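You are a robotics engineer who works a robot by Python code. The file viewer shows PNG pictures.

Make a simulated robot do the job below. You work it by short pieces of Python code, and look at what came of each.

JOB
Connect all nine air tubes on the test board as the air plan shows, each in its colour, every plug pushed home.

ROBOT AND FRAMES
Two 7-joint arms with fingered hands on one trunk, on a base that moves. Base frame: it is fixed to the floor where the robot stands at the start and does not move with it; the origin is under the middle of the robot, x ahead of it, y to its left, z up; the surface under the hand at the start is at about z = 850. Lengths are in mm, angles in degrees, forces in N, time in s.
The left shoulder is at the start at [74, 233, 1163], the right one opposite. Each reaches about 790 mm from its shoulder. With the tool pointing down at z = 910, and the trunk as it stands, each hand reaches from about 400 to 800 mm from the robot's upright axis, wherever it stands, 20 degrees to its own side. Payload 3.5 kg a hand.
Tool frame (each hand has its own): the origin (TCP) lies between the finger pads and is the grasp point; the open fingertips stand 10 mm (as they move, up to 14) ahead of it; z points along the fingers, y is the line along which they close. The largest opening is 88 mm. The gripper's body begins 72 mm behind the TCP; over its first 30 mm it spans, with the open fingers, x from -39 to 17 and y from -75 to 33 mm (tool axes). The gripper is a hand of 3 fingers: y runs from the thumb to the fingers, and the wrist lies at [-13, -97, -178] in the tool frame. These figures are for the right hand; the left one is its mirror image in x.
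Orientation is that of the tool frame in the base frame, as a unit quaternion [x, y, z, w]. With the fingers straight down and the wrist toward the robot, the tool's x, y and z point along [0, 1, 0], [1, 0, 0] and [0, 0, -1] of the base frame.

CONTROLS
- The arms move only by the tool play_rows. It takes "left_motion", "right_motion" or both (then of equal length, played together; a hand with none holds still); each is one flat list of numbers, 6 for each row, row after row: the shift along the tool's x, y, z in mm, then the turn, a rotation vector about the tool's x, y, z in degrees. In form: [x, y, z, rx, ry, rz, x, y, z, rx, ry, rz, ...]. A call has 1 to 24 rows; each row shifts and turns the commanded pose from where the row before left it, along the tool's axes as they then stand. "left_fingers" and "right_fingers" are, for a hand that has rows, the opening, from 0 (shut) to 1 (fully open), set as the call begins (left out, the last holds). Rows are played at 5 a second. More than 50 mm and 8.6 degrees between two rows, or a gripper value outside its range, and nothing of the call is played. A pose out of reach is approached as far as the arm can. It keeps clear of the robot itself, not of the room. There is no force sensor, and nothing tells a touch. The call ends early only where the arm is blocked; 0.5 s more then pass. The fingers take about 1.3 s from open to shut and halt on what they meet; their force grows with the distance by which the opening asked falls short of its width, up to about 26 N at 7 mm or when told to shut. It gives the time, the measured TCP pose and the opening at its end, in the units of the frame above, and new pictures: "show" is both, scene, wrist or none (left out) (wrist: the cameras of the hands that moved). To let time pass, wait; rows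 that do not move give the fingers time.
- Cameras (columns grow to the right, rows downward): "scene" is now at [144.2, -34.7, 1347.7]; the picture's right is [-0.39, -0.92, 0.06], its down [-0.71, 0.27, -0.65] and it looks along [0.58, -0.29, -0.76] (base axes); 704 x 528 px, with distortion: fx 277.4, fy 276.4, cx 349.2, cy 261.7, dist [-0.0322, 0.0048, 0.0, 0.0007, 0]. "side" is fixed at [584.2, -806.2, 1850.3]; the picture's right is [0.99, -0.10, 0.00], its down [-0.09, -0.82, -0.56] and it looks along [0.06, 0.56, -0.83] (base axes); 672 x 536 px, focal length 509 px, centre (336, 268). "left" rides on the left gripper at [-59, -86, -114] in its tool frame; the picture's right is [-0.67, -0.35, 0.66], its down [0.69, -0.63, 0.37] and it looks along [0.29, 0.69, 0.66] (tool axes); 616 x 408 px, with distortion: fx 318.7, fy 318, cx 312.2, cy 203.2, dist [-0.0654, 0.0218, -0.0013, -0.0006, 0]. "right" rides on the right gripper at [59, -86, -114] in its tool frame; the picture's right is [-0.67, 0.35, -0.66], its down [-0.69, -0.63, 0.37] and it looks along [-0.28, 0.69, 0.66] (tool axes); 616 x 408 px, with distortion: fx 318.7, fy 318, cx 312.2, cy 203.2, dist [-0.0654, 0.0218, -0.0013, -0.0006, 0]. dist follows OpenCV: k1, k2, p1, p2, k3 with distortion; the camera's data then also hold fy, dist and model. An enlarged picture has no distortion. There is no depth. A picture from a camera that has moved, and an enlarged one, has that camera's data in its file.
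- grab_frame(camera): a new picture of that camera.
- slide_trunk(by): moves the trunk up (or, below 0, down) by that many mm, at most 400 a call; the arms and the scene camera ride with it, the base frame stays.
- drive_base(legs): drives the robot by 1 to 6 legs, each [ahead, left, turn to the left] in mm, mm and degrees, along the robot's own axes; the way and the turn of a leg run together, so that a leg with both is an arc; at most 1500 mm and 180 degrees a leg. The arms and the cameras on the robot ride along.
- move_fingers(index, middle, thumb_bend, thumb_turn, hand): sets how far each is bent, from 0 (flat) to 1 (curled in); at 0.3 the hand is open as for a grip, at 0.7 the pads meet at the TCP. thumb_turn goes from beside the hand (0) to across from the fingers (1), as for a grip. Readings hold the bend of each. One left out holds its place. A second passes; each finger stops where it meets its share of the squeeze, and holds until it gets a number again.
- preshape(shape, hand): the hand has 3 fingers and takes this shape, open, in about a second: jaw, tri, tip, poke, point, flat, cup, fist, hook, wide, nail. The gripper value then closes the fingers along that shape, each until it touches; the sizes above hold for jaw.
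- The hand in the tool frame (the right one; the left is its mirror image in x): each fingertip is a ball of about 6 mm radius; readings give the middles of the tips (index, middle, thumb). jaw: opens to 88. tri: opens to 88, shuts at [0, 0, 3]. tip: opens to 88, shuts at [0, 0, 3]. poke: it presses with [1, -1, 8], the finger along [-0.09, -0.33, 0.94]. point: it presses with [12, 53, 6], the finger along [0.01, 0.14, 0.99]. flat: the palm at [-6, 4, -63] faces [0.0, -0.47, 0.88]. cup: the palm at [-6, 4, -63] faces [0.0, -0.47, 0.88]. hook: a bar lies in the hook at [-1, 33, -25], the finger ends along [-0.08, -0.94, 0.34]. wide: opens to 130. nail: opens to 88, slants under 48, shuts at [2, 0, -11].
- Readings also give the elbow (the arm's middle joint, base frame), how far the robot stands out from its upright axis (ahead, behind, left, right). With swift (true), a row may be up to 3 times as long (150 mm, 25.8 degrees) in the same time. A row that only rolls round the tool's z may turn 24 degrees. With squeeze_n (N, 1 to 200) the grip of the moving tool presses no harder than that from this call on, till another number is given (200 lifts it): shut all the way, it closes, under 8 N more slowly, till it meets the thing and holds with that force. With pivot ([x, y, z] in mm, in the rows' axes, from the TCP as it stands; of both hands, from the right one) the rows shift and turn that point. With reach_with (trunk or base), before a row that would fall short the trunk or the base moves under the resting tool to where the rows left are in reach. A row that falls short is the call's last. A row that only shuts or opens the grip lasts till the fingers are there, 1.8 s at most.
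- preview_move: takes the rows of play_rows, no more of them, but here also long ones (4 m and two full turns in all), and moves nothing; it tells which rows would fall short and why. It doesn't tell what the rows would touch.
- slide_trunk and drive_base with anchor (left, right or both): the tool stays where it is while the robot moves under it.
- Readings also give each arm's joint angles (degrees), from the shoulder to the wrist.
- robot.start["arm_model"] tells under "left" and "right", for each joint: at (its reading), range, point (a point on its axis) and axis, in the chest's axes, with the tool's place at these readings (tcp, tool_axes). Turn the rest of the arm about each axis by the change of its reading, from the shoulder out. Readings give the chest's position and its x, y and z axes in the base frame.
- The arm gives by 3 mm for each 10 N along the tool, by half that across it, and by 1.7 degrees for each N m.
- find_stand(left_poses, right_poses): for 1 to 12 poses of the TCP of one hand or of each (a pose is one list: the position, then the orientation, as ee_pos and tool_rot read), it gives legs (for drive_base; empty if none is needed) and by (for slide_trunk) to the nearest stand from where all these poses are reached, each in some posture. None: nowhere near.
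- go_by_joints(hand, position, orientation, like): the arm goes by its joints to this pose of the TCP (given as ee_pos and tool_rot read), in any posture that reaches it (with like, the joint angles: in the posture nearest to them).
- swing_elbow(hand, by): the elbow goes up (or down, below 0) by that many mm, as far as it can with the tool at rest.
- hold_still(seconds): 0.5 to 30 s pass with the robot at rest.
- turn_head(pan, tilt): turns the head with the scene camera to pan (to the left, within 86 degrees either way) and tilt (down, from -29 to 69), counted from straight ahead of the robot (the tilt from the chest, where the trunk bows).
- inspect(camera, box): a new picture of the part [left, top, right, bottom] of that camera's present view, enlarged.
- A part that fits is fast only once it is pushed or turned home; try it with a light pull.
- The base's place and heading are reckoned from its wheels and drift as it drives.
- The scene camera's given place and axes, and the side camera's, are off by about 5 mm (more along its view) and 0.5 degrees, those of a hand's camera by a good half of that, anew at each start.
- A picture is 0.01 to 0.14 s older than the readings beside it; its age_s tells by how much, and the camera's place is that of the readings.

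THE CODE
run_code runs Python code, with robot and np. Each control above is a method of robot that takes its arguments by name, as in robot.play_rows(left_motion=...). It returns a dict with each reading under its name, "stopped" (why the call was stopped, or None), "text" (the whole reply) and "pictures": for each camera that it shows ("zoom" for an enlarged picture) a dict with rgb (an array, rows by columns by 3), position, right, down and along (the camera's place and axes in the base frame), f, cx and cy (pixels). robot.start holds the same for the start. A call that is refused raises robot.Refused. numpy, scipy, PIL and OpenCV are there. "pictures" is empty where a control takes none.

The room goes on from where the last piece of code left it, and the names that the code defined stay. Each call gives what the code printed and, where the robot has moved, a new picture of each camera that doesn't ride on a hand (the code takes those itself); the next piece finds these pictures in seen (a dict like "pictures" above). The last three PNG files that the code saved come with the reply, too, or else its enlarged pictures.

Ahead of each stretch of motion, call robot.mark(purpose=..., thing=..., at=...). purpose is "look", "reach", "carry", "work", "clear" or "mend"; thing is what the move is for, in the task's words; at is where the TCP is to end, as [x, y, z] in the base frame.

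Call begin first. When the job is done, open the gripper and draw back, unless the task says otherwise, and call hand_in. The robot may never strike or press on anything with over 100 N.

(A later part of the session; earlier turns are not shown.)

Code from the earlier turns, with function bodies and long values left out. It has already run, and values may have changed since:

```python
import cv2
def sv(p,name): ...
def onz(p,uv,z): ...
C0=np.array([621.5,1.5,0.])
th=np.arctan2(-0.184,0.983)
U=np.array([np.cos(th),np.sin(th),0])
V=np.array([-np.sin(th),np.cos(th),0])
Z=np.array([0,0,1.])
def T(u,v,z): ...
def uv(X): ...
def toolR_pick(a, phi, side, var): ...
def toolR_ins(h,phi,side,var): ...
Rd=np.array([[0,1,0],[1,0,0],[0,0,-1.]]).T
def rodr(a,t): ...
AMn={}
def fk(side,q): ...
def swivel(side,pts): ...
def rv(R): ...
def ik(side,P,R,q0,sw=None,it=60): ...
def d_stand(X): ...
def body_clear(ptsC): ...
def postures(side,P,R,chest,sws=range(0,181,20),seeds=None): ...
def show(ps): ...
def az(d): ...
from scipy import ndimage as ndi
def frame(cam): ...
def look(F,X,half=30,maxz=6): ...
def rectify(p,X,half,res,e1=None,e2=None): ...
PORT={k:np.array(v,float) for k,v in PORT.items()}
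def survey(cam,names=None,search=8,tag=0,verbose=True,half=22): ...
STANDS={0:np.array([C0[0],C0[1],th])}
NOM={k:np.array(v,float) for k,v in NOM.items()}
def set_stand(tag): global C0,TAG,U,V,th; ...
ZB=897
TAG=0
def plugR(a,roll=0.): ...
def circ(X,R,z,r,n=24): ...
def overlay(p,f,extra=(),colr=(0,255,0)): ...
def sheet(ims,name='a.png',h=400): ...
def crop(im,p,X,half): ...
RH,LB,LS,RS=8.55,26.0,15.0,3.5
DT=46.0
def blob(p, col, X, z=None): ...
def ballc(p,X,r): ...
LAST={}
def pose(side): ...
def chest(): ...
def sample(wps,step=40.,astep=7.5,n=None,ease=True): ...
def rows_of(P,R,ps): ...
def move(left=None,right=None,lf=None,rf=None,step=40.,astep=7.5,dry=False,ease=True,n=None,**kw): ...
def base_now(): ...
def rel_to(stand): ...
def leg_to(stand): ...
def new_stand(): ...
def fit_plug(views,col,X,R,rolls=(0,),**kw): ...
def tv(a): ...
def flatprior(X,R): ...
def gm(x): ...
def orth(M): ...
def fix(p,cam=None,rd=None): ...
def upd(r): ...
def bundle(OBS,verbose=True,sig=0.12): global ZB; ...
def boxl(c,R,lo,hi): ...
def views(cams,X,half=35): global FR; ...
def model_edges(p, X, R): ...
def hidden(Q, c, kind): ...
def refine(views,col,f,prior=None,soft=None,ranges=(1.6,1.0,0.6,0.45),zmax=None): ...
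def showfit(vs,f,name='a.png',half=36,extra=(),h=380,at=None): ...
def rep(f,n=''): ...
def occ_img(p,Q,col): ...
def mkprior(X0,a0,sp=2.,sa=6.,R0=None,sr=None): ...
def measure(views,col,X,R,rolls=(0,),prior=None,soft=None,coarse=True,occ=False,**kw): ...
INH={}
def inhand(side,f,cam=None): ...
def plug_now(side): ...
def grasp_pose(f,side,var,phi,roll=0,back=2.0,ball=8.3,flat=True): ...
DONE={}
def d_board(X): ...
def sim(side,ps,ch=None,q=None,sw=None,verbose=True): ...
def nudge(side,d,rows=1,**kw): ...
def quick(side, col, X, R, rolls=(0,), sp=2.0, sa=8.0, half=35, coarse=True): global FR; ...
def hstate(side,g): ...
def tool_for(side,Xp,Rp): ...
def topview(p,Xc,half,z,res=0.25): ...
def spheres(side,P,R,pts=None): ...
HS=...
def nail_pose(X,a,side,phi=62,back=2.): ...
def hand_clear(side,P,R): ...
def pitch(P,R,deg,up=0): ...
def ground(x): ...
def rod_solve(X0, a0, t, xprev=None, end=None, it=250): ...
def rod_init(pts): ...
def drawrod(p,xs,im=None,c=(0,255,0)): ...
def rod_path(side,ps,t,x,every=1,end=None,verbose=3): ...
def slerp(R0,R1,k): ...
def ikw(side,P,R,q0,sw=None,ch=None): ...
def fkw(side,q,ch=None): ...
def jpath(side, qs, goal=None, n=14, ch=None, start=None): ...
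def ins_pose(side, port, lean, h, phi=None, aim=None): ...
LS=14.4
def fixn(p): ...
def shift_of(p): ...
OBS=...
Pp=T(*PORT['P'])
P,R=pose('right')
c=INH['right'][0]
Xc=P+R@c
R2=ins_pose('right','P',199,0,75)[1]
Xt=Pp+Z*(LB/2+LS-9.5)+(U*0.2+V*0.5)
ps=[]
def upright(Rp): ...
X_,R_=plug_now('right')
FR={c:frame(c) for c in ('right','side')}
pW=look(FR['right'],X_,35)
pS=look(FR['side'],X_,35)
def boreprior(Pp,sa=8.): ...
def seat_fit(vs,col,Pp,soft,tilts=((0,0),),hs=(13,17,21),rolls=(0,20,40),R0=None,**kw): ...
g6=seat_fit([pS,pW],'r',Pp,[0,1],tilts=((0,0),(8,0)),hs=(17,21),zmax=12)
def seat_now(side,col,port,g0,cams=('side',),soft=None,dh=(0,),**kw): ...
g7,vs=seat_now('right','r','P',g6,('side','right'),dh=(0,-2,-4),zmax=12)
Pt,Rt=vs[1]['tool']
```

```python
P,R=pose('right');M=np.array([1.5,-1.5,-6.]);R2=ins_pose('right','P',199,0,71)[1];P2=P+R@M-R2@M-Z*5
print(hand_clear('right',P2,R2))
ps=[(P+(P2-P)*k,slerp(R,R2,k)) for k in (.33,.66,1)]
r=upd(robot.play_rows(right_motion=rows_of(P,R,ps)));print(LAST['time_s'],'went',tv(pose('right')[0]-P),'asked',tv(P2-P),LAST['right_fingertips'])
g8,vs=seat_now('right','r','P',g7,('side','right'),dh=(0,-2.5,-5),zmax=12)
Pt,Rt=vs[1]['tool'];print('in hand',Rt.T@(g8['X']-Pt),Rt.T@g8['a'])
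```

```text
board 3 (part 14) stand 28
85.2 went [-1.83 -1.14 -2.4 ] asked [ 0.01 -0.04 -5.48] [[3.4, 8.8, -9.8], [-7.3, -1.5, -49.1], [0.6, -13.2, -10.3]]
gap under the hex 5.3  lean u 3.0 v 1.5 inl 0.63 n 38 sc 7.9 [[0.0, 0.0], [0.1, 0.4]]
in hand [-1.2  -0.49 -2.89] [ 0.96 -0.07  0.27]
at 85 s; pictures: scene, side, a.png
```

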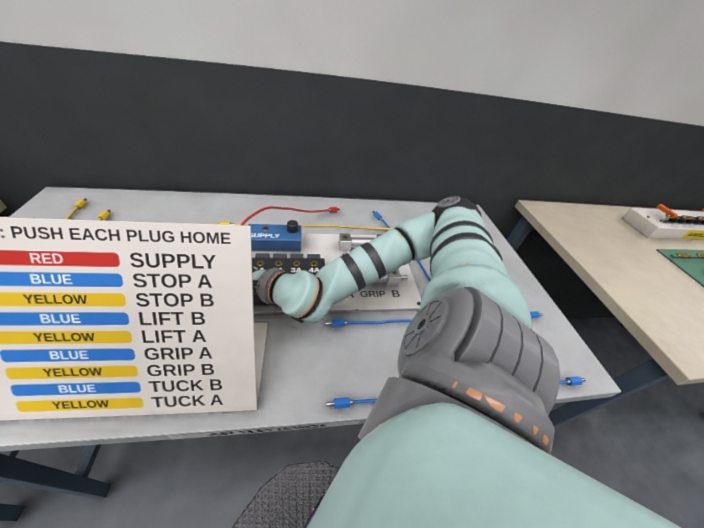

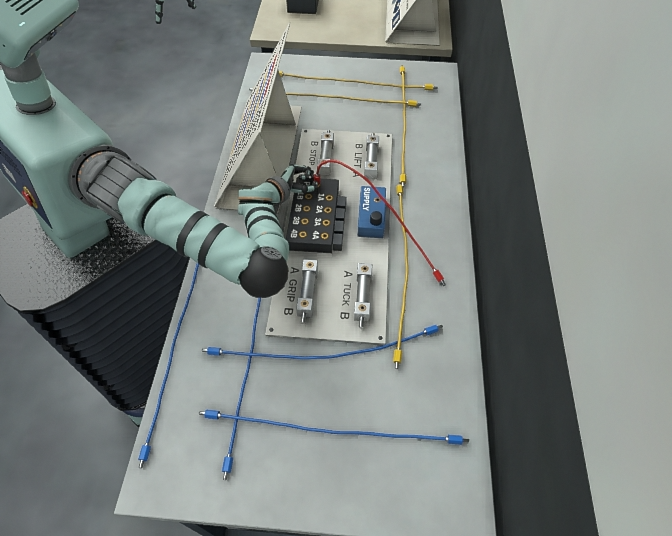

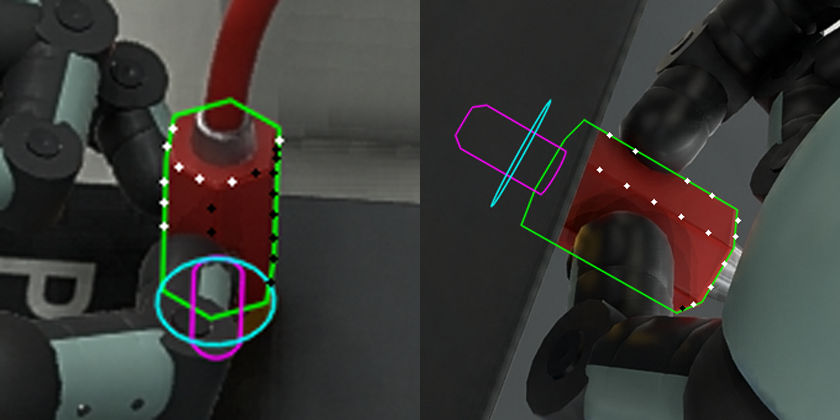

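```python
P,R=pose('right');print('turn error',np.degrees(rv(R2.T@R)))
G_=np.array([2,-2,-7.]);R3=ins_pose('right','P',199,0,70)[1]
Xg=g8['X']-g8['a']*(LB/2+7.5);P3=Xg-R3@G_;print(tv(P3-P))
Pc=P2  # last aim
ps=[(Pc+Z*3,R2),(Pc+Z*3,R2),(Pc+(P3-Pc)*[.3,.3,.6],slerp(R2,R3,.5)),(P3,R3),(P3,R3)]
r=upd(robot.play_rows(right_motion=rows_of(Pc,R2,ps),right_fingers=0.27));print(LAST['time_s'],'miss',tv(pose('right')[0]-P3),LAST['right_fingertips'],LAST['right_grip_width'])
g9,vs=seat_now('right','r','P',g8,('side','right'),dh=(0,))
Pt,Rt=vs[1]['tool'];print('in hand',Rt.T@(g9['X']-Pt),Rt.T@g9['a'],'collar in hand',Rt.T@(g9['X']-g9['a']*(LB/2+7)-Pt))
```

```text
turn error [ 0.06  0.04 -0.15]
[ 5.32  3.38 22.13]
86.6 miss [-0.4  -0.78 -0.83] [[0.9, 17.6, -9.9], [-7.2, -2.6, -41.6], [1.3, -18.2, -10.8]] 24.7
gap under the hex 4.8  lean u 2.6 v 1.1 inl 0.81 n 42 sc 16.2 [[0.0, 0.0], [-0.4, 0.8]]
in hand [21.14 -3.09 -0.71] [ 0.95 -0.07  0.3 ] collar in hand [ 2.1  -1.67 -6.65]
at 87 s; pictures: scene, side, a.png
```

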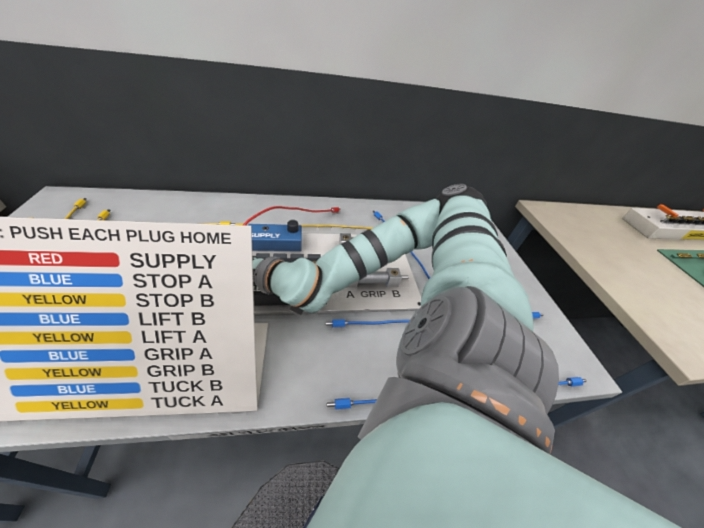

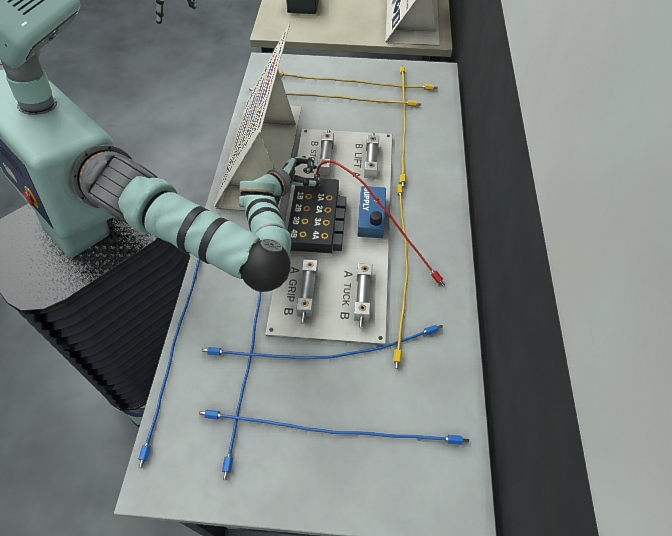

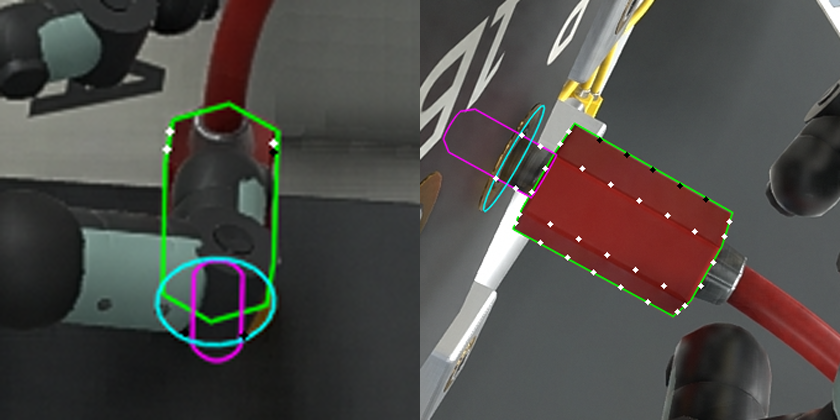

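```python
r=upd(robot.play_rows(right_motion=[0]*6,right_fingers=0.0,squeeze_n=16));print(LAST['time_s'],LAST['right_grip_width'],LAST['right_fingertips'])
nudge('right',-Z*9.5-U*0.6,4)
g10,vs=seat_now('right','r','P',g9,('side','right'),dh=(0,-2.5,-5))
Pt,Rt=vs[1]['tool'];print('collar in hand',Rt.T@(g10['X']-g10['a']*(LB/2+7)-Pt))
```

```text
88.3 1.6 [[4.4, 4.6, -10.3], [-6.3, -3.4, -41.9], [2.8, -11.3, -11.2]]
t 89.9 asked [-0.6 -0.  -9.5] went [-2.15  1.24 -7.2 ] at [ -4.19 107.41 926.3 ] grip 0.1 [[2.7, 5.4, -10.4], [-0.6, -10.6, -10.7]]
gap under the hex 0.1  lean u 2.4 v 1.8 inl 0.62 n 53 sc 15.0 [[0.0, 0.0], [-0.3, -0.6]]
collar in hand [-0.73 -2.55 -5.98]
at 90 s; pictures: scene, side, a.png
```

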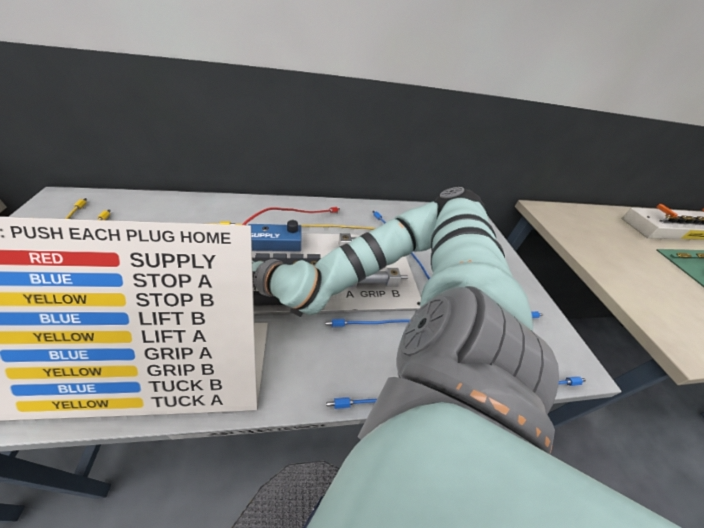

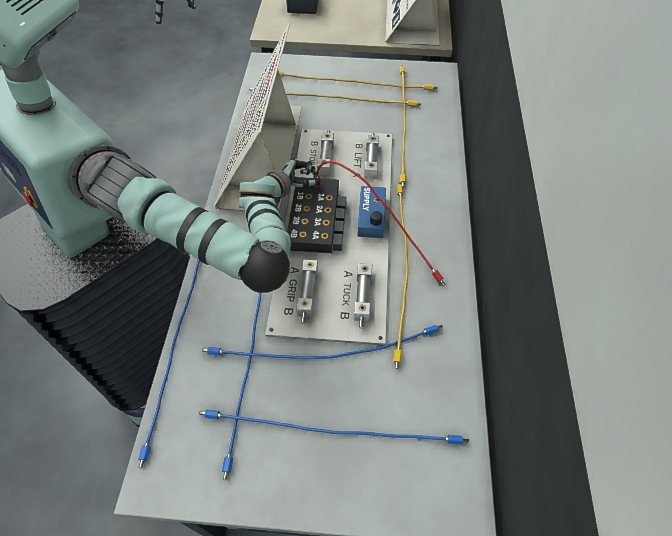

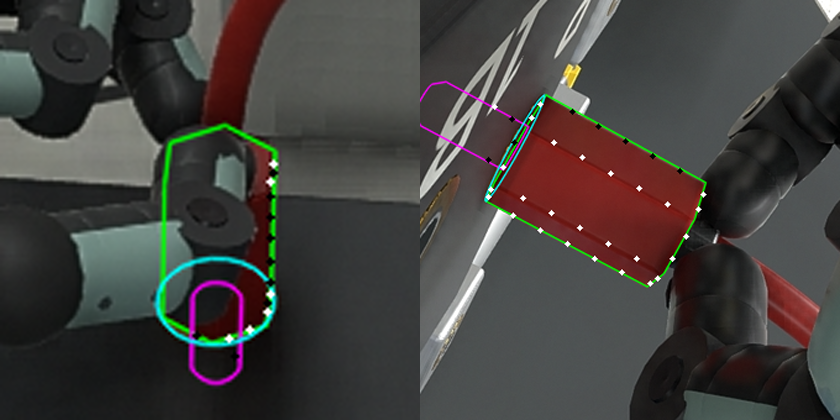

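```python
nudge('right',Z*6+U*0.6,3)
g11,vs=seat_now('right','r','P',g10,('side','right'),dh=(0,2.5))
Pt,Rt=vs[1]['tool'];print('collar in hand',Rt.T@(g11['X']-g11['a']*(LB/2+7)-Pt))
```

```text
t 91.0 asked [0.6 0.  6. ] went [ 1.25 -0.18  2.1 ] at [ -2.94 107.23 928.4 ] grip 0.1 [[2.9, 3.8, -10.7], [0.6, -10.3, -10.9]]
gap under the hex 0.3  lean u 3.3 v 0.6 inl 0.77 n 47 sc 11.5 [[0.0, 0.0], [-0.2, -0.2]]
collar in hand [ 1.31 -3.12 -6.  ]
at 92 s; pictures: scene, side, a.png
```

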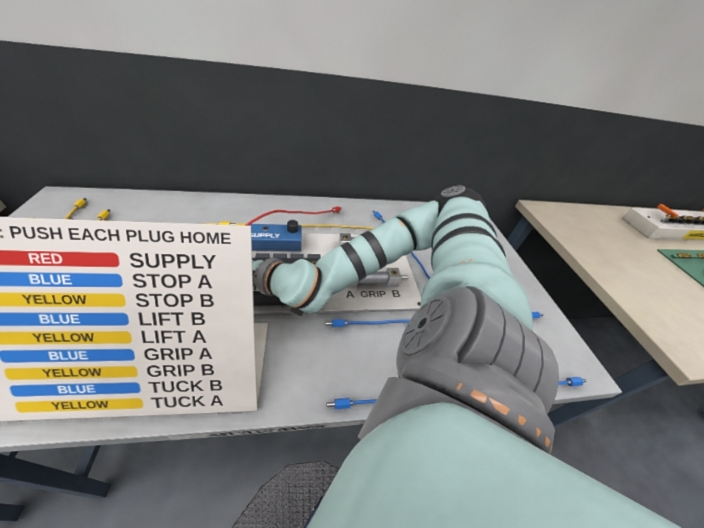

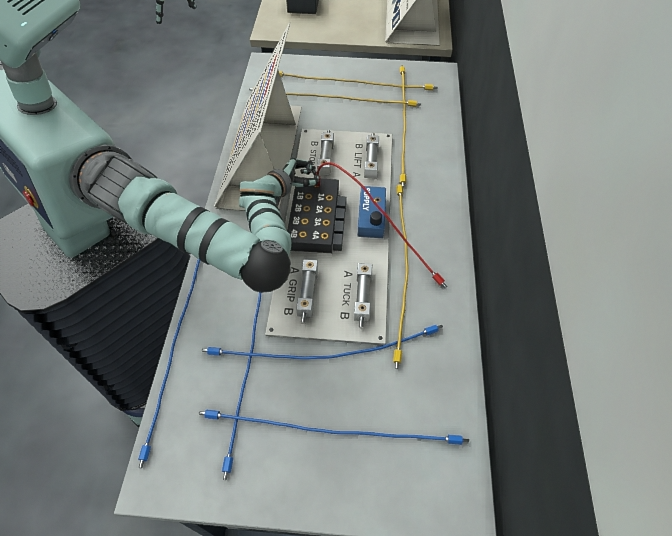

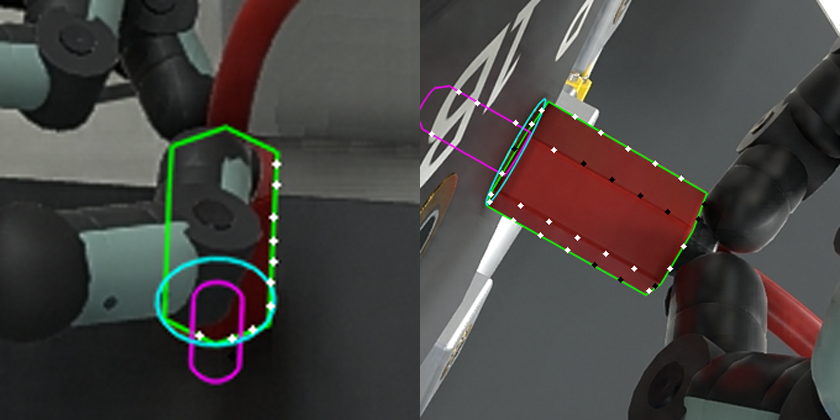

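```python
DONE['P']='r'
P,R=pose('right');b=az(199)
wp=[(P-Z*1,R),(P+b*22+Z*8,R),(P+b*30-V*50+Z*45,R),(T(-70,-130,1080),slerp(R,rodr(Z,th)@Rd,0.35))]
ps=sample([(P,R)]+wp,25,8);sim('right',ps)
robot.mark(purpose='clear',thing='red tube plug in P',at=[float(x) for x in wp[-1][0]])
r=upd(robot.play_rows(right_motion=[0]*6,right_fingers=0.33))
r=move(right=wp[1:],step=25)
FR={c:frame(c) for c in ('scene','side')}
X=onz(FR['side'],(441,281),858);vs=[look(FR[c],X,45) for c in ('side','scene')]
X=onz(vs[0],blob(vs[0],'r',X),858);fR=measure(vs,'r',X,plugR(az(-50)),prior=lambda X,R:flatprior(X,R)*[.5,.5,.3],soft=[0,1]);rep(fR);showfit(vs,fR,h=300)
```

```text
sim right rows 14 stand 21 table 40 board 14 lim 0 body 163 err 165.7 (part 14) q [ 64. 147. -86. 144.  -1. -40.  91.] sw 119
right at [-27.45  60.71 965.3 ] miss [  75.35  180.28 -114.7 ] 42.30 deg grip 29.0 q [ -5  72  -9 144   7 -54  14] elbow [-122. -372. 1039.]
 [ 297.05 -135.87  860.5 ] a [0.704, -0.67, -0.235] tip [ 316.34 -154.22  854.05] inl 0.55 n 58 sc 5.6 sd [0.37 0.72 1.03] [1.58 0.81 2.96] off [[0.0, 0.0], [0.7, -0.2]]
at 95 s; pictures: scene, side, a.png
```

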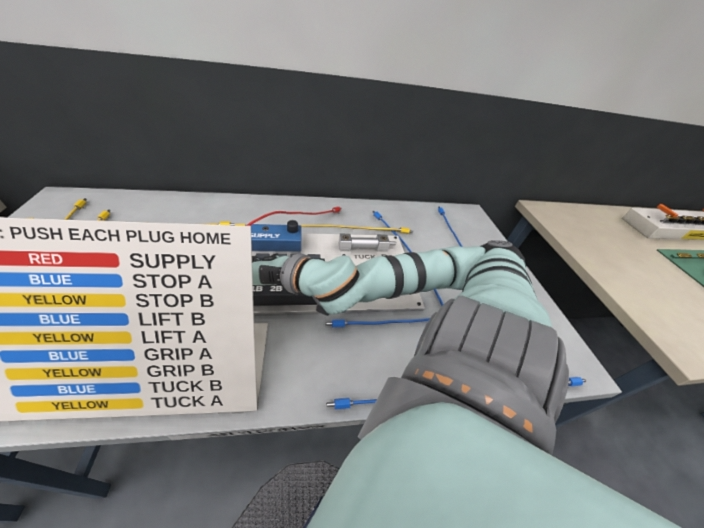

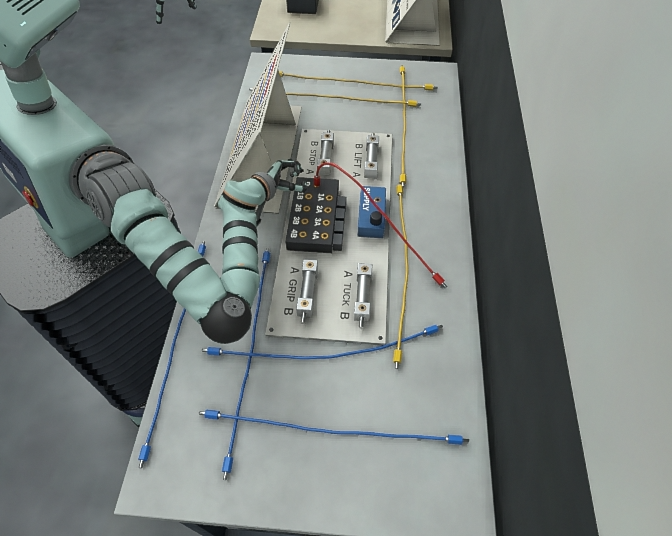

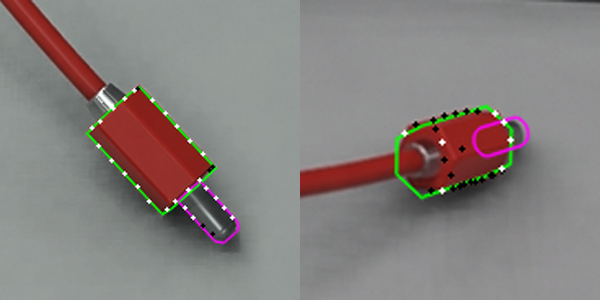

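```python
src=r'''
def sim(side,ps,ch=None,q=None,sw=None,verbose=True,full=False):
    pc,Rc=ch or chest();q=np.array(LAST[side+'_joint angles'] if q is None else q,float);lim=AMn[side]['lim'];worst=[1e9,1e9,1e9,1e9,1e9,0,0];wb=-1
    for P,R in ps:
        q0=q;q,e=ik(side,Rc.T@(P-pc),Rc.T@R,q,sw,30);pts=fk(side,q)[2];S=spheres(side,P,R,pts@Rc.T+pc);db=d_board(S[:,:3])-S[:,3]
        if db.min()<worst[2]: wb=db.argmin()
        ov=(S[:,:3]-C0)@U+S[:,3]>-297
        worst=[min(worst[0],(d_stand(S[:,:3])-S[:,3]).min()),min(worst[1],(S[ov,2]-S[ov,3]).min()-(ZB-DT) if ov.any() else 999),min(worst[2],db.min()),min(worst[3],np.minimum(q-lim[:,0],lim[:,1]-q).min()),min(worst[4],body_clear(pts)),max(worst[5],e),max(worst[6],np.abs(q-q0).max())]
    if verbose: print('sim',side,'rows',len(ps),'stand %.0f table %.0f board %.0f lim %.0f body %.0f err %.1f dq %.0f'%tuple(worst),'(part %d)'%wb,'q',q.round(),'sw %.0f'%swivel(side,pts))
    return (q,worst) if full else q
def move(left=None,right=None,lf=None,rf=None,step=40.,astep=7.5,dry=False,ease=True,n=None,force=False,**kw):
    W={s:w for s,w in (('left',left),('right',right)) if w is not None}
    st_={s:pose(s) for s in W}
    N=max(len(sample([st_[s]]+list(w),step,astep,n,ease)) for s,w in W.items())
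    PS={s:sample([st_[s]]+list(w),step,astep,N,ease) for s,w in W.items()}
    RW={s:rows_of(*st_[s],PS[s]) for s in W};bad=False
    for s in W:
        q,w=sim(s,PS[s],full=True,verbose=dry)
        if w[0]<12 or w[1]<-4 or w[2]<-1 or w[5]>3:
            bad=True
            if not dry: sim(s,PS[s])
    if dry:
        if len(W)==2: print('arms apart %.0f'%arms_apart(PS))
        return PS
    if bad and not force: raise RuntimeError('the model objects to this move')
    k=int(np.ceil(N/24));sz=int(np.ceil(N/k))
    for i in range(0,N,sz):
        a={s+'_motion':RW[s][6*i:6*(i+sz)] for s in W}
        if i==0:
            if lf is not None:a['left_fingers']=lf
            if rf is not None:a['right_fingers']=rf
        r=upd(robot.play_rows(**a,**kw));j=min(i+sz,N)-1
        if r.get('stopped') or max(np.linalg.norm(pose(s)[0]-PS[s][j][0]) for s in W)>12: print('SHORT',r['text'][:300]);break
    for s in W:
        P,R=pose(s);print(s,'t',LAST['time_s'],'at',uv(P),'miss',P-PS[s][-1][0],'%.2f deg'%np.degrees(np.linalg.norm(rv(R.T@PS[s][-1][1]))),'grip',LAST[s+'_grip_width'],'q',np.round(LAST[s+'_joint angles']).astype(int),'elbow',uv(LAST[s+'_elbow']).round())
    return r
def arm_spheres(side,P,R,q,ch=None):
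    pc,Rc=ch or chest();q,e=ik(side,Rc.T@(P-pc),Rc.T@R,q,None,30);return spheres(side,P,R,fk(side,q)[2]@Rc.T+pc),q
def arms_apart(PS,ch=None,qs=None):
    q=qs or {s:np.array(LAST[s+'_joint angles']) for s in ('left','right')};q=dict(q);d=1e9;N=max(len(v) for v in PS.values())
    for i in range(N):
        S={}
        for s in q: S[s],q[s]=arm_spheres(s,*(PS[s][min(i,len(PS[s])-1)] if s in PS else pose(s)),q[s],ch)
        d=min(d,(np.linalg.norm(S['left'][:,None,:3]-S['right'][None,:,:3],axis=2)-S['left'][:,None,3]-S['right'][None,:,3]).min())
    return d
def chest_for(stand,dz=0):
    Rw,tw=rel_to(stand);pc,Rc=chest();return Rw@pc+tw+Z*dz,Rw@Rc
def drive_check(stand,poses=None,qs=None):
    b=base_now();out={}
    for s in ('left','right'):
        P,R=(poses or {}).get(s) or pose(s);S,_=arm_spheres(s,P,R,(qs or {}).get(s,LAST[s+'_joint angles']));ds=db=1e9
        x,y,h=LAST['robot x, y, heading'];leg=leg_to(stand);umax=-1e9
        for k in np.linspace(0,1,25):
            t=np.radians(leg[2])*k;Vm=np.eye(2)*k if abs(t)<1e-6 else np.array([[np.sin(t),np.cos(t)-1],[1-np.cos(t),np.sin(t)]])/t*k
            o=np.array([x,y,0])+rodr(Z,np.radians(h))@np.r_[Vm@leg[:2],0];X=(S[:,:3]-[x,y,0])@rodr(Z,t).T+o;umax=max(umax,uv(o)[0])
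            ds=min(ds,(d_stand(X)-S[:,3]).min());db=min(db,(d_board(X)-S[:,3]).min())
        out[s]=(round(ds),round(db))
    print('drive',np.round(leg),'stand/board',out,'base u max %.0f'%umax);return out,umax
NAILG=np.array([1.5,-1.5,-8.5])
def gpt(side): return NAILG*[1 if side=='right' else -1,1,1]
def collar_pose(f,side,phi=62,back=7.5,roll=0):
    a=f['a'];R=toolR_pick(a,phi,side,1);X=f['X']-a*(LB/2+back);return X-R@gpt(side),R
def upright_pose(side,X,lean,phi):
    R=toolR_ins(-az(lean),phi,side,1);return X-R@gpt(side),R
'''
exec(src);open('lib_mv.py','a').write(src)
for stand in [(-555,-430,-42),(-555,-400,-35),(-555,-460,-50)]:
  for dz in (0,-80):
    ch=chest_for(stand,dz);print(stand,dz)
    for n,(P_,R_) in [('pick',collar_pose(fR,'left',68)),('SUP',upright_pose('left',T(146,60,ZB+4+33),262,65))]:
        print(n,hand_clear('left',P_,R_));show(postures('left',P_,R_,ch,sws=[85]))
print(LAST['left_joint angles'])
```

```text
(-555, -430, -42) 0
pick board 67 (part 14) stand 338
  sw 85 [ 28  79 -25  45  72 -64  90] lim 43 stand 127 tab 135 body 320 [ -92. -145. 1088.]
  sw 85 [  28   79  -25   45 -142   64 -125] lim 22 stand 128 tab 135 body 320 [ -92. -145. 1088.]
SUP board 10 (part 0) stand 170
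  sw 85 [-37  70  30  87  24 -68  38] lim 29 stand 17 tab 121 body 315 [-241.  -13. 1089.]
(-555, -430, -42) -80
pick board 67 (part 14) stand 338
  sw 85 [ 27  87 -21  52  80 -74  91] lim 50 stand 117 tab 135 body 327 [ -96. -130. 1049.]
  sw 85 [  28   87  -21   52 -141   74 -130] lim 23 stand 117 tab 135 body 326 [ -96. -130. 1049.]
SUP board 10 (part 0) stand 170
  sw 85 [-47  74  45  91  36 -72  32] lim 19 stand 10 tab 121 body 317 [-246.   -5. 1052.]
(-555, -400, -35) 0
pick board 67 (part 14) stand 338
  sw 85 [ 49  72 -44  42  71 -67  94] lim 40 stand 110 tab 135 body 306 [ -90. -126. 1088.]
  sw 85 [  49   72  -44   42 -146   67 -122] lim 18 stand 110 tab 135 body 306 [ -90. -126. 1088.]
SUP board 10 (part 0) stand 170
  sw 85 [-18  77  13  90  28 -78  43] lim 48 stand -10 tab 121 body 328 [-231.   24. 1084.]
(-555, -400, -35) -80
pick board 67 (part 14) stand 338
  sw 85 [ 54  79 -45  50  78 -77  96] lim 48 stand 98 tab 135 body 313 [ -92. -109. 1050.]
  sw 85 [  54   79  -45   50 -145   77 -127] lim 19 stand 98 tab 135 body 313 [ -92. -109. 1050.]
SUP board 10 (part 0) stand 170
  sw 85 [-28  83  29  94  39 -82  38] lim 38 stand -18 tab 121 body 332 [-235.   33. 1047.]
(-555, -460, -50) 0
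pick board 67 (part 14) stand 338
  sw 85 [  2  81   0  43  75 -60  81] lim 41 stand 161 tab 135 body 330 [ -92. -179. 1089.]
  sw 85 [   2   81    0   43 -137   60 -131] lim 27 stand 161 tab 135 body 330 [ -92. -179. 1089.]
SUP board 10 (part 0) stand 170
  sw 85 [-49  61  42  82  21 -57  33] lim 17 stand 52 tab 121 body 288 [-246.  -61. 1091.]
(-555, -460, -50) -80
pick board 67 (part 14) stand 338
  sw 85 [ -7  88  11  49  82 -69  83] lim 47 stand 150 tab 135 body 335 [ -98. -164. 1051.]
  sw 85 [  -7   88   11   48 -136   69 -135] lim 28 stand 150 tab 135 body 335 [ -98. -164. 1051.]
SUP board 10 (part 0) stand 170
  sw 85 [-58  63  55  86  33 -61  26] lim 8 stand 44 tab 121 body 290 [-253.  -53. 1054.]
[100.8, 73.0, -55.6, 118.7, 118.4, -112.7, 105.5]
at 95 s; pictures: none, as the robot has not moved
```

```python
src=r'''
def legs_to(stand,n=None,via=()):
    x,y,h=LAST['robot x, y, heading'];pts=[base_now()]+[np.array(v,float) for v in via]+[np.array(stand,float)];L=[];cur=pts[0]
    for b in pts[1:]:
        a=cur.copy();m=n or max(1,int(np.ceil(np.sqrt(np.linalg.norm(b[:2]-a[:2])*abs(np.radians(b[2]-a[2]))/8/6))))
        for k in range(1,m+1):
            nx=a+(b-a)*k/m;d=rodr(Z,-np.radians(cur[2]))[:2,:2]@(nx[:2]-cur[:2]);t=np.radians(nx[2]-cur[2])
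            if abs(t)>1e-3: d=np.linalg.solve(np.array([[np.sin(t),np.cos(t)-1],[1-np.cos(t),np.sin(t)]])/t,d)
            L.append([float(d[0]),float(d[1]),float(np.degrees(t))]);cur=nx
    return L
def drive_check(stand,poses=None,qs=None,via=()):
    pts=[base_now()]+[np.array(v,float) for v in via]+[np.array(stand,float)];out={}
    for s in ('left','right'):
        P,R=(poses or {}).get(s) or pose(s);S,_=arm_spheres(s,P,R,(qs or {}).get(s,LAST[s+'_joint angles']));ds=db=1e9
        for a,b in zip(pts,pts[1:]):
            for k in np.linspace(0,1,20):
                Rw,tw=rel_to(a+(b-a)*k);X=S[:,:3]@Rw.T+tw;ds=min(ds,(d_stand(X)-S[:,3]).min());db=min(db,(d_board(X)-S[:,3]).min())
        out[s]=(round(ds),round(db),round((S[:,2]-S[:,3]).min()))
    print('drive',np.round(legs_to(stand,via=via)).tolist(),'stand/board/lowest',out);return out
def drive(stand,via=(),**kw):
    r=upd(robot.drive_base(legs=legs_to(stand,via=via),**kw));print('t',LAST['time_s'],'base',base_now(),'L',uv(pose('left')[0]),'R',uv(pose('right')[0]));new_stand();return r
def before(stand,P,R):
    Rw,tw=rel_to(stand);return Rw.T@(P-tw),Rw.T@R
'''
exec(src);open('lib_mv.py','a').write(src)
SB=(-555,-480,-40)
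Pk,Rk=collar_pose(fR,'left',68)
PL_,RL_=before(SB,T(215,-175,1190),Rk)
P,R=pose('right');q0=np.array(LAST['right_joint angles'])
Pr_,Rr_=upright_pose('right',T(40,20,1120),240,65);q1=ikw('right',Pr_,Rr_,q0,70);print(q1)
wr=[(P+Z*30+U*12,R),(T(15,35,1070),slerp(R,Rr_,0.6)),(Pr_,Rr_)]
PS=move(left=[(PL_,RL_)],right=wr,dry=True)
drive_check(SB,{'left':(PL_,RL_),'right':(Pr_,Rr_)})
X0=T(-10,102,ZB+13);t=rod_init([X0,X0+Z*70,T(120,0,1000),fR['X']]);t,xred=rod_solve(X0,-Z,t,end=(fR['X'],fR['a']),it=600)
print(min((np.linalg.norm(xred[:,None]-spheres('right',*p_)[None,:,:3],axis=2)-HS[:,3]-3).min() for p_ in PS['right']),xred[:,2].max())
```

```text
[ -10.38   83.87   33.89  107.08  153.82  -61.31 -106.67]
sim left rows 16 stand 252 table 999 board 432 lim 23 body 201 err 0.0 dq 10 (part 15) q [  86.  108.  -61.   64.  103. -107.   98.] sw 77
sim right rows 16 stand 43 table 83 board 52 lim 0 body 168 err 18.1 dq 34 (part 15) q [-63.  99.  67. 105. -22.  49.  16.] sw 97
arms apart 353
drive [[-63.0, -81.0, -22.0], [-28.0, -99.0, -22.0], [12.0, -102.0, -22.0], [50.0, -90.0, -22.0]] stand/board/lowest {'left': (80, 270, 1096), 'right': (106, 198, 1093)}
39.29988922403045 988.9021575468963
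at 95 s; pictures: none, as the robot has not moved
```

```python
for q1 in ([5,80,-5,115,15,-50,15],[0,85,0,115,15,-55,15],[10,85,5,120,20,-50,20]):
    P1,R1=fkw('right',q1);wr=jpath('right',[q0,q1],n=6);print(q1,uv(P1),tv(R1[:,2]))
    PS=move(right=wr,dry=True);print(min((np.linalg.norm(xred[:,None]-spheres('right',*p_)[None,:,:3],axis=2)-HS[:,3]-3).min() for p_ in PS['right']),drive_check(SB,{'left':(PL_,RL_),'right':(P1,R1)},{'right':q1}))
```

```text
[5, 80, -5, 115, 15, -50, 15] [ 175.86    7.51 1001.57] [ 0.96 -0.06 -0.28]
sim right rows 7 stand 50 table 74 board 31 lim 3 body 179 err 0.0 dq 5 (part 0) q [  5.  79.  -4. 115.  15. -50.  14.] sw 81
drive [[-63.0, -81.0, -22.0], [-28.0, -99.0, -22.0], [12.0, -102.0, -22.0], [50.0, -90.0, -22.0]] stand/board/lowest {'left': (80, 270, 1096), 'right': (125, 59, 954)}
-1.6485689536390353 {'left': (80, 270, 1096), 'right': (125, 59, 954)}
[0, 85, 0, 115, 15, -55, 15] [ 195.62  -29.48 1033.62] [ 0.97 -0.17 -0.16]
sim right rows 8 stand 51 table 75 board 35 lim 3 body 178 err 0.0 dq 4 (part 0) q [  0.  84.   1. 115.  15. -55.  13.] sw 84
drive [[-63.0, -81.0, -22.0], [-28.0, -99.0, -22.0], [12.0, -102.0, -22.0], [50.0, -90.0, -22.0]] stand/board/lowest {'left': (80, 270, 1096), 'right': (135, 84, 978)}
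0.709219990507906 {'left': (80, 270, 1096), 'right': (135, 84, 978)}
[10, 85, 5, 120, 20, -50, 20] [ 155.15   46.14 1137.28] [ 0.98  0.08 -0.18]
sim right rows 8 stand 47 table 80 board 46 lim 3 body 178 err 0.0 dq 4 (part 15) q [ 10.  83.   6. 120.  21. -50.  17.] sw 76
drive [[-63.0, -81.0, -22.0], [-28.0, -99.0, -22.0], [12.0, -102.0, -22.0], [50.0, -90.0, -22.0]] stand/board/lowest {'left': (80, 270, 1096), 'right': (101, 160, 1056)}
12.696296356309865 {'left': (80, 270, 1096), 'right': (101, 160, 1056)}
at 95 s; pictures: none, as the robot has not moved
```

```python
q1=[14,86,8,124,20,-50,22];wr=jpath('right',[q0,[8,80,0,138,12,-52,18],q1],n=6)
PS=move(left=[(PL_,RL_)],right=wr,dry=True);print(uv(wr[-1][0]),min((np.linalg.norm(xred[:,None]-spheres('right',*p_)[None,:,:3],axis=2)-HS[:,3]-3).min() for p_ in PS['right']))
robot.mark(purpose='reach',thing='red tube, second plug',at=[float(x) for x in Pk])
r=move(left=[(PL_,RL_)],right=wr)
o=drive_check(SB);assert min(o['left'][0],o['right'][0])>40
XRt=uv(fR['X']);aRt=tv(fR['a'])
r=drive(SB)
r=upd(robot.turn_head(pan=55,tilt=38))
```

```text
sim left rows 16 stand 252 table 999 board 432 lim 23 body 201 err 0.0 dq 10 (part 15) q [  86.  108.  -61.   64.  103. -107.   98.] sw 77
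sim right rows 16 stand 20 table 80 board 52 lim 1 body 168 err 0.2 dq 2 (part 15) q [ 15.  83.   9. 124.  22. -50.  18.] sw 73
arms apart 355
[ 121.81   67.7  1199.26] 38.956178295597205
left t 98.9 at [-863.74  697.34 1190.2 ] miss [-1.58 -1.34  0.2 ] 0.11 deg grip 87.5 q [  81  110  -57   66  104 -107   98] elbow [-889.  344. 1254.]
right t 98.9 at [ 119.5    65.98 1198.4 ] miss [-2.58 -1.29 -0.86] 0.36 deg grip 29.0 q [ 13  82  11 125  22 -51  17] elbow [ -76. -337. 1110.]
drive [[-63.0, -81.0, -22.0], [-28.0, -99.0, -22.0], [12.0, -102.0, -22.0], [50.0, -90.0, -22.0]] stand/board/lowest {'left': (80, 270, 1095), 'right': (96, 179, 1054)}
t 104.5 base [-557.21 -483.29  -42.39] L [ 219.77 -205.34 1189.2 ] R [ -445.57 -1167.21  1198.  ]
at 107 s; pictures: scene, side
```

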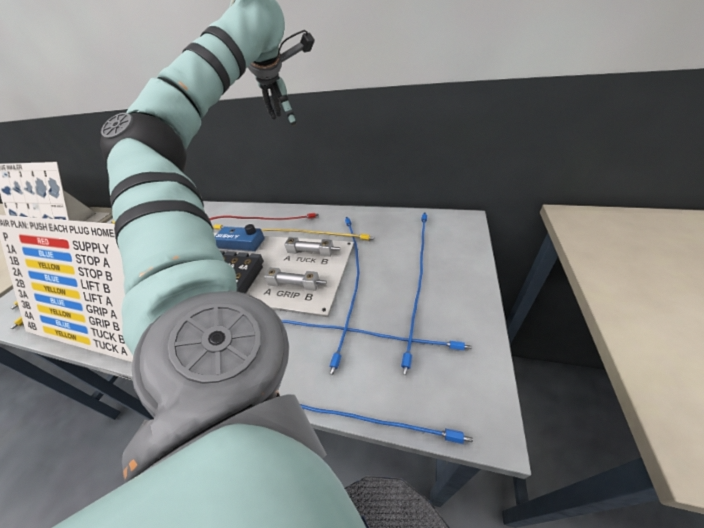

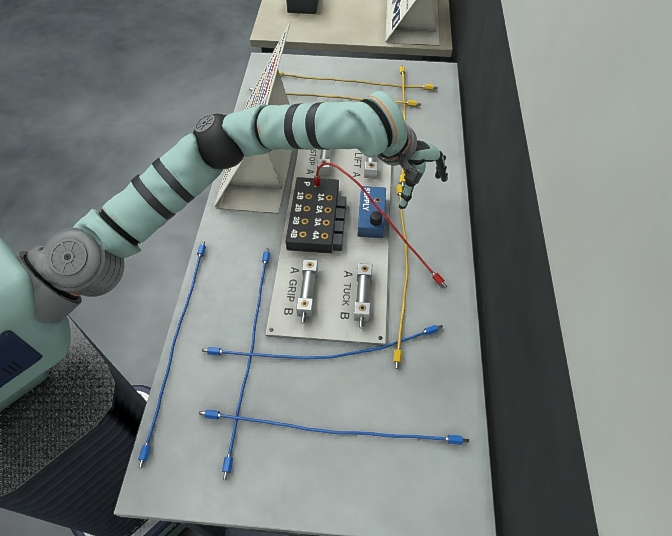

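```python
def register(spec,search=14,half=34,verbose=True):
    global OBS
    o=[]
    for cam,nm in spec.items(): o+=survey(cam,nm,search=search,tag=TAG,half=half,verbose=verbose)
    if o: OBS+=o;e=bundle(OBS,verbose);print('base',base_now(),'new obs',len(o),'max res %.2f'%np.abs(e[len(OBS)-len(o):len(OBS)]).max())
    return o
o=register({'scene':['GRIPA','GRIPB','TUCKA','TUCKB','SUP'],'left':['GRIPA','GRIPB','TUCKA','TUCKB']})
def tplug(Xt,at,roll=0):
    a=U*at[0]+V*at[1]+Z*at[2];return dict(X=T(*Xt),a=a,R=plugR(a,roll))
fR=tplug(XRt,aRt);Pk,Rk=collar_pose(fR,'left',66)
PS=move(left=[(Pk+Z*110-U*25,Rk),(Pk+Z*24,Rk)],dry=True);sim('left',PS['left']+[(Pk,Rk)])
```

```text
sim left rows 10 stand 171 table 32 board 74 lim 32 body 320 err 0.1 dq 10 (part 14) q [ 52.  89. -86.  38. 111. -42.  75.] sw 127
sim left rows 11 stand 171 table 8 board 67 lim 32 body 320 err 0.1 dq 10 (part 14) q [ 50.  86. -86.  35. 113. -40.  73.] sw 128
at 107 s; pictures: 401_zoom.png, 402_zoom.png, 403_zoom.png
```

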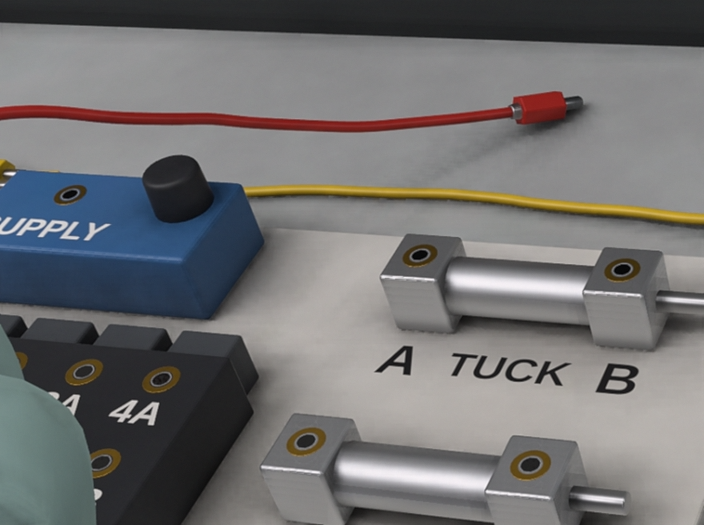

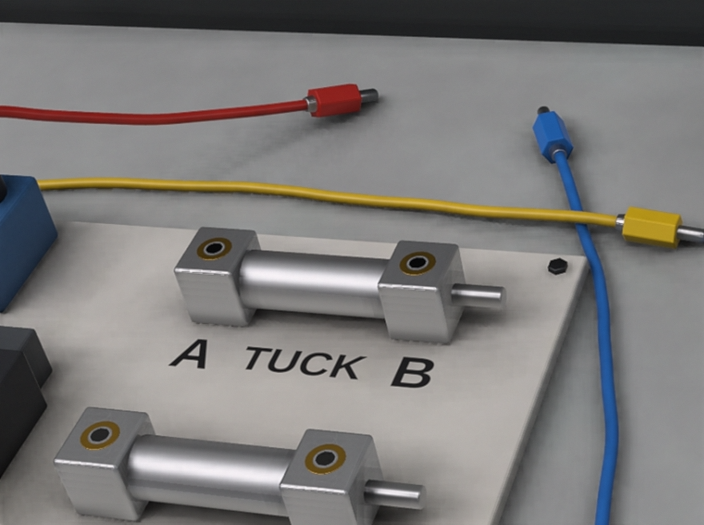

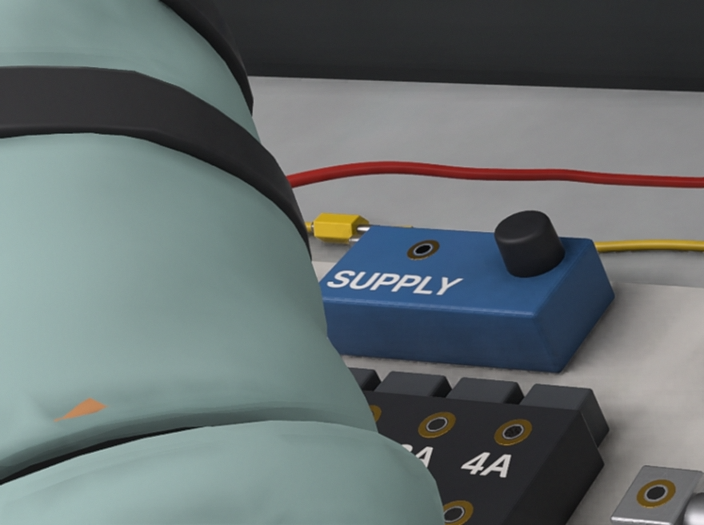

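```python
src=r'''
def goldmap(im):
    f=im.astype(np.float32);g=np.clip((f[...,0]-f[...,2])/(f.sum(-1)+40),0,None)
    return g*((f[...,1]>0.55*f[...,0])&(f[...,1]<0.86*f[...,0]))
def coarse(cam='scene',at=(60,-60),half=190,rng=70):
    F=frame(cam);p=look(F,T(at[0],at[1],ZB),half);res=1.;im,g=rectify(p,T(60,20,ZB-1),420,res,U,V)
    k=np.arange(-12,13);rr=np.hypot(*np.meshgrid(k,k));tp=((rr<8.5)&(rr>4.6)).astype(np.float32)
    cc=np.pad(cv2.matchTemplate(goldmap(im)+np.random.rand(len(g),len(g)).astype(np.float32)*0.03,tp,cv2.TM_CCOEFF_NORMED),12);cc=ndi.maximum_filter(np.clip(cc-0.3,0,None),3)
    Q=np.array([NOM[k][:2] for k in NOM if k not in DONE]);best=(-1,)
    for an in np.arange(-5,5.1,0.5):
        q=np.round(Q@rodr(Z,np.radians(an))[:2,:2].T-[60,20]+420).astype(int);S=sum(cc[b-rng:b+rng+1,a-rng:a+rng+1] for a,b in q)
        i=np.unravel_index(S.argmax(),S.shape)
        if S.max()>best[0]: best=(S.max(),an,i[1]-rng,i[0]-rng)
    print('coarse: score %.1f turn %.1f du %d dv %d'%best)
    STANDS[TAG]=np.r_[T(best[2],best[3],0)[:2],th+np.radians(best[1])];set_stand(TAG)
'''
exec(src);open('lib_ba.py','a').write(src)
coarse()
o=register({'scene':['GRIPA','GRIPB','TUCKA','TUCKB','SUP','4A'],'left':['GRIPA','GRIPB','TUCKA','TUCKB']},search=8,half=28)
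fR=tplug(XRt,aRt);Pk,Rk=collar_pose(fR,'left',66)
PS=move(left=[(Pk+Z*110-U*25,Rk),(Pk+Z*24,Rk)],dry=True);sim('left',PS['left']+[(Pk,Rk)]);sv(frame('left'),'a.png')
```

```text
coarse: score 3.3 turn -3.0 du 14 dv -26
scene GRIPA [ 0.35 -0.38] r 8.36 rms 0.05 sc 0.87 n 72
scene GRIPB [ 1.93 -0.45] r 8.39 rms 0.05 sc 0.87 n 72
scene TUCKA [0.43 1.61] r 8.41 rms 0.14 sc 0.84 n 72
scene TUCKB [1.9  1.64] r 8.41 rms 0.11 sc 0.84 n 72
scene SUP [-2.69  1.84] r 8.51 rms 0.17 sc 0.62 n 72
scene 4A [-0.93 -0.02] r 8.55 rms 0.08 sc 0.87 n 72
left [ 1.25 -1.98 -0.15 -0.01 -0.16  0.21] sd [0.53 0.46 0.78 0.11 0.12 0.1 ] rms 0.03 max 0.06 n 7
right [-0.16  1.04  3.16  0.1  -0.18  0.05] sd [0.35 0.37 0.68 0.09 0.07 0.07] rms 0.03 max 0.09 n 15
scene [ 1.54 -2.2  -0.05 -0.09  0.76  0.28] sd [0.83 0.74 0.73 0.06 0.08 0.07] rms 0.05 max 0.11 n 41
side [-3.05  0.39  0.1  -0.19  0.15 -0.02] sd [1.2  0.74 0.76 0.03 0.05 0.06] rms 0.02 max 0.08 n 18
ZB 895.88 +- 0.46 stand [629.98 -28.64] -12.22871749895159 tips rms 0.35
base [-552.02 -477.72  -40.27] new obs 6 max res 0.08
sim left rows 10 stand 155 table 32 board 74 lim 34 body 320 err 0.1 dq 10 (part 14) q [ 53.  89. -82.  42. 103. -45.  81.] sw 122
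sim left rows 11 stand 155 table 8 board 67 lim 34 body 320 err 0.1 dq 10 (part 14) q [ 51.  85. -82.  39. 104. -42.  80.] sw 123
at 107 s; pictures: a.png
```

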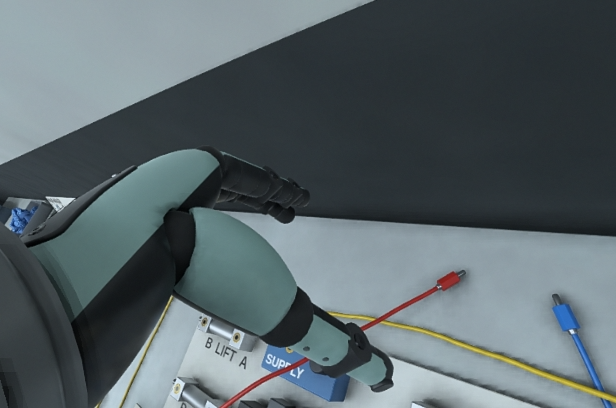

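```python
r=upd(robot.preshape(shape='nail',hand='left'))
Pk,Rk=collar_pose(fR,'left',62)
r=move(left=[(Pk+Z*110-U*25,Rk),(Pk+Z*22,Rk)],lf=0.24)
print(LAST['left_fingertips'])
vs=views(('left','side'),fR['X'])
g=measure(vs,'r',fR['X'],fR['R'],rolls=(0,20,-20),soft=[0,1],prior=mkprior(fR['X'],fR['a'],2,4),occ=True);rep(g)
P,R=FR['left']['tool'];tips=np.array(LAST['left_fingertips'])@R.T+P
sheet([crop(overlay(p,g,[ballc(p,t,5.7) for t in tips[::2]]),p,g['X']+Z*8-g['a']*10,38) for p in vs],'a.png',450)
```

```text
left t 110.8 at [ 284.52 -123.9   879.  ] miss [-0.12 -2.43  0.29] 0.28 deg grip 21.7 q [ 50  91 -80  46 103 -40  83] elbow [ -90. -180. 1152.]
[[-1.9, 17.1, -9.9], [7.0, -2.6, -39.0], [-2.5, -17.8, -11.5]]
 [ 295.69 -136.84  861.17] a [0.709, -0.654, -0.264] tip [ 315.11 -154.77  853.94] inl 0.80 n 79 sc 17.2 sd [0.29 0.4  0.69] [1.39 0.38 0.84] off [[0.0, 0.0], [1.1, -0.5]]
at 111 s; pictures: scene, side, a.png
```

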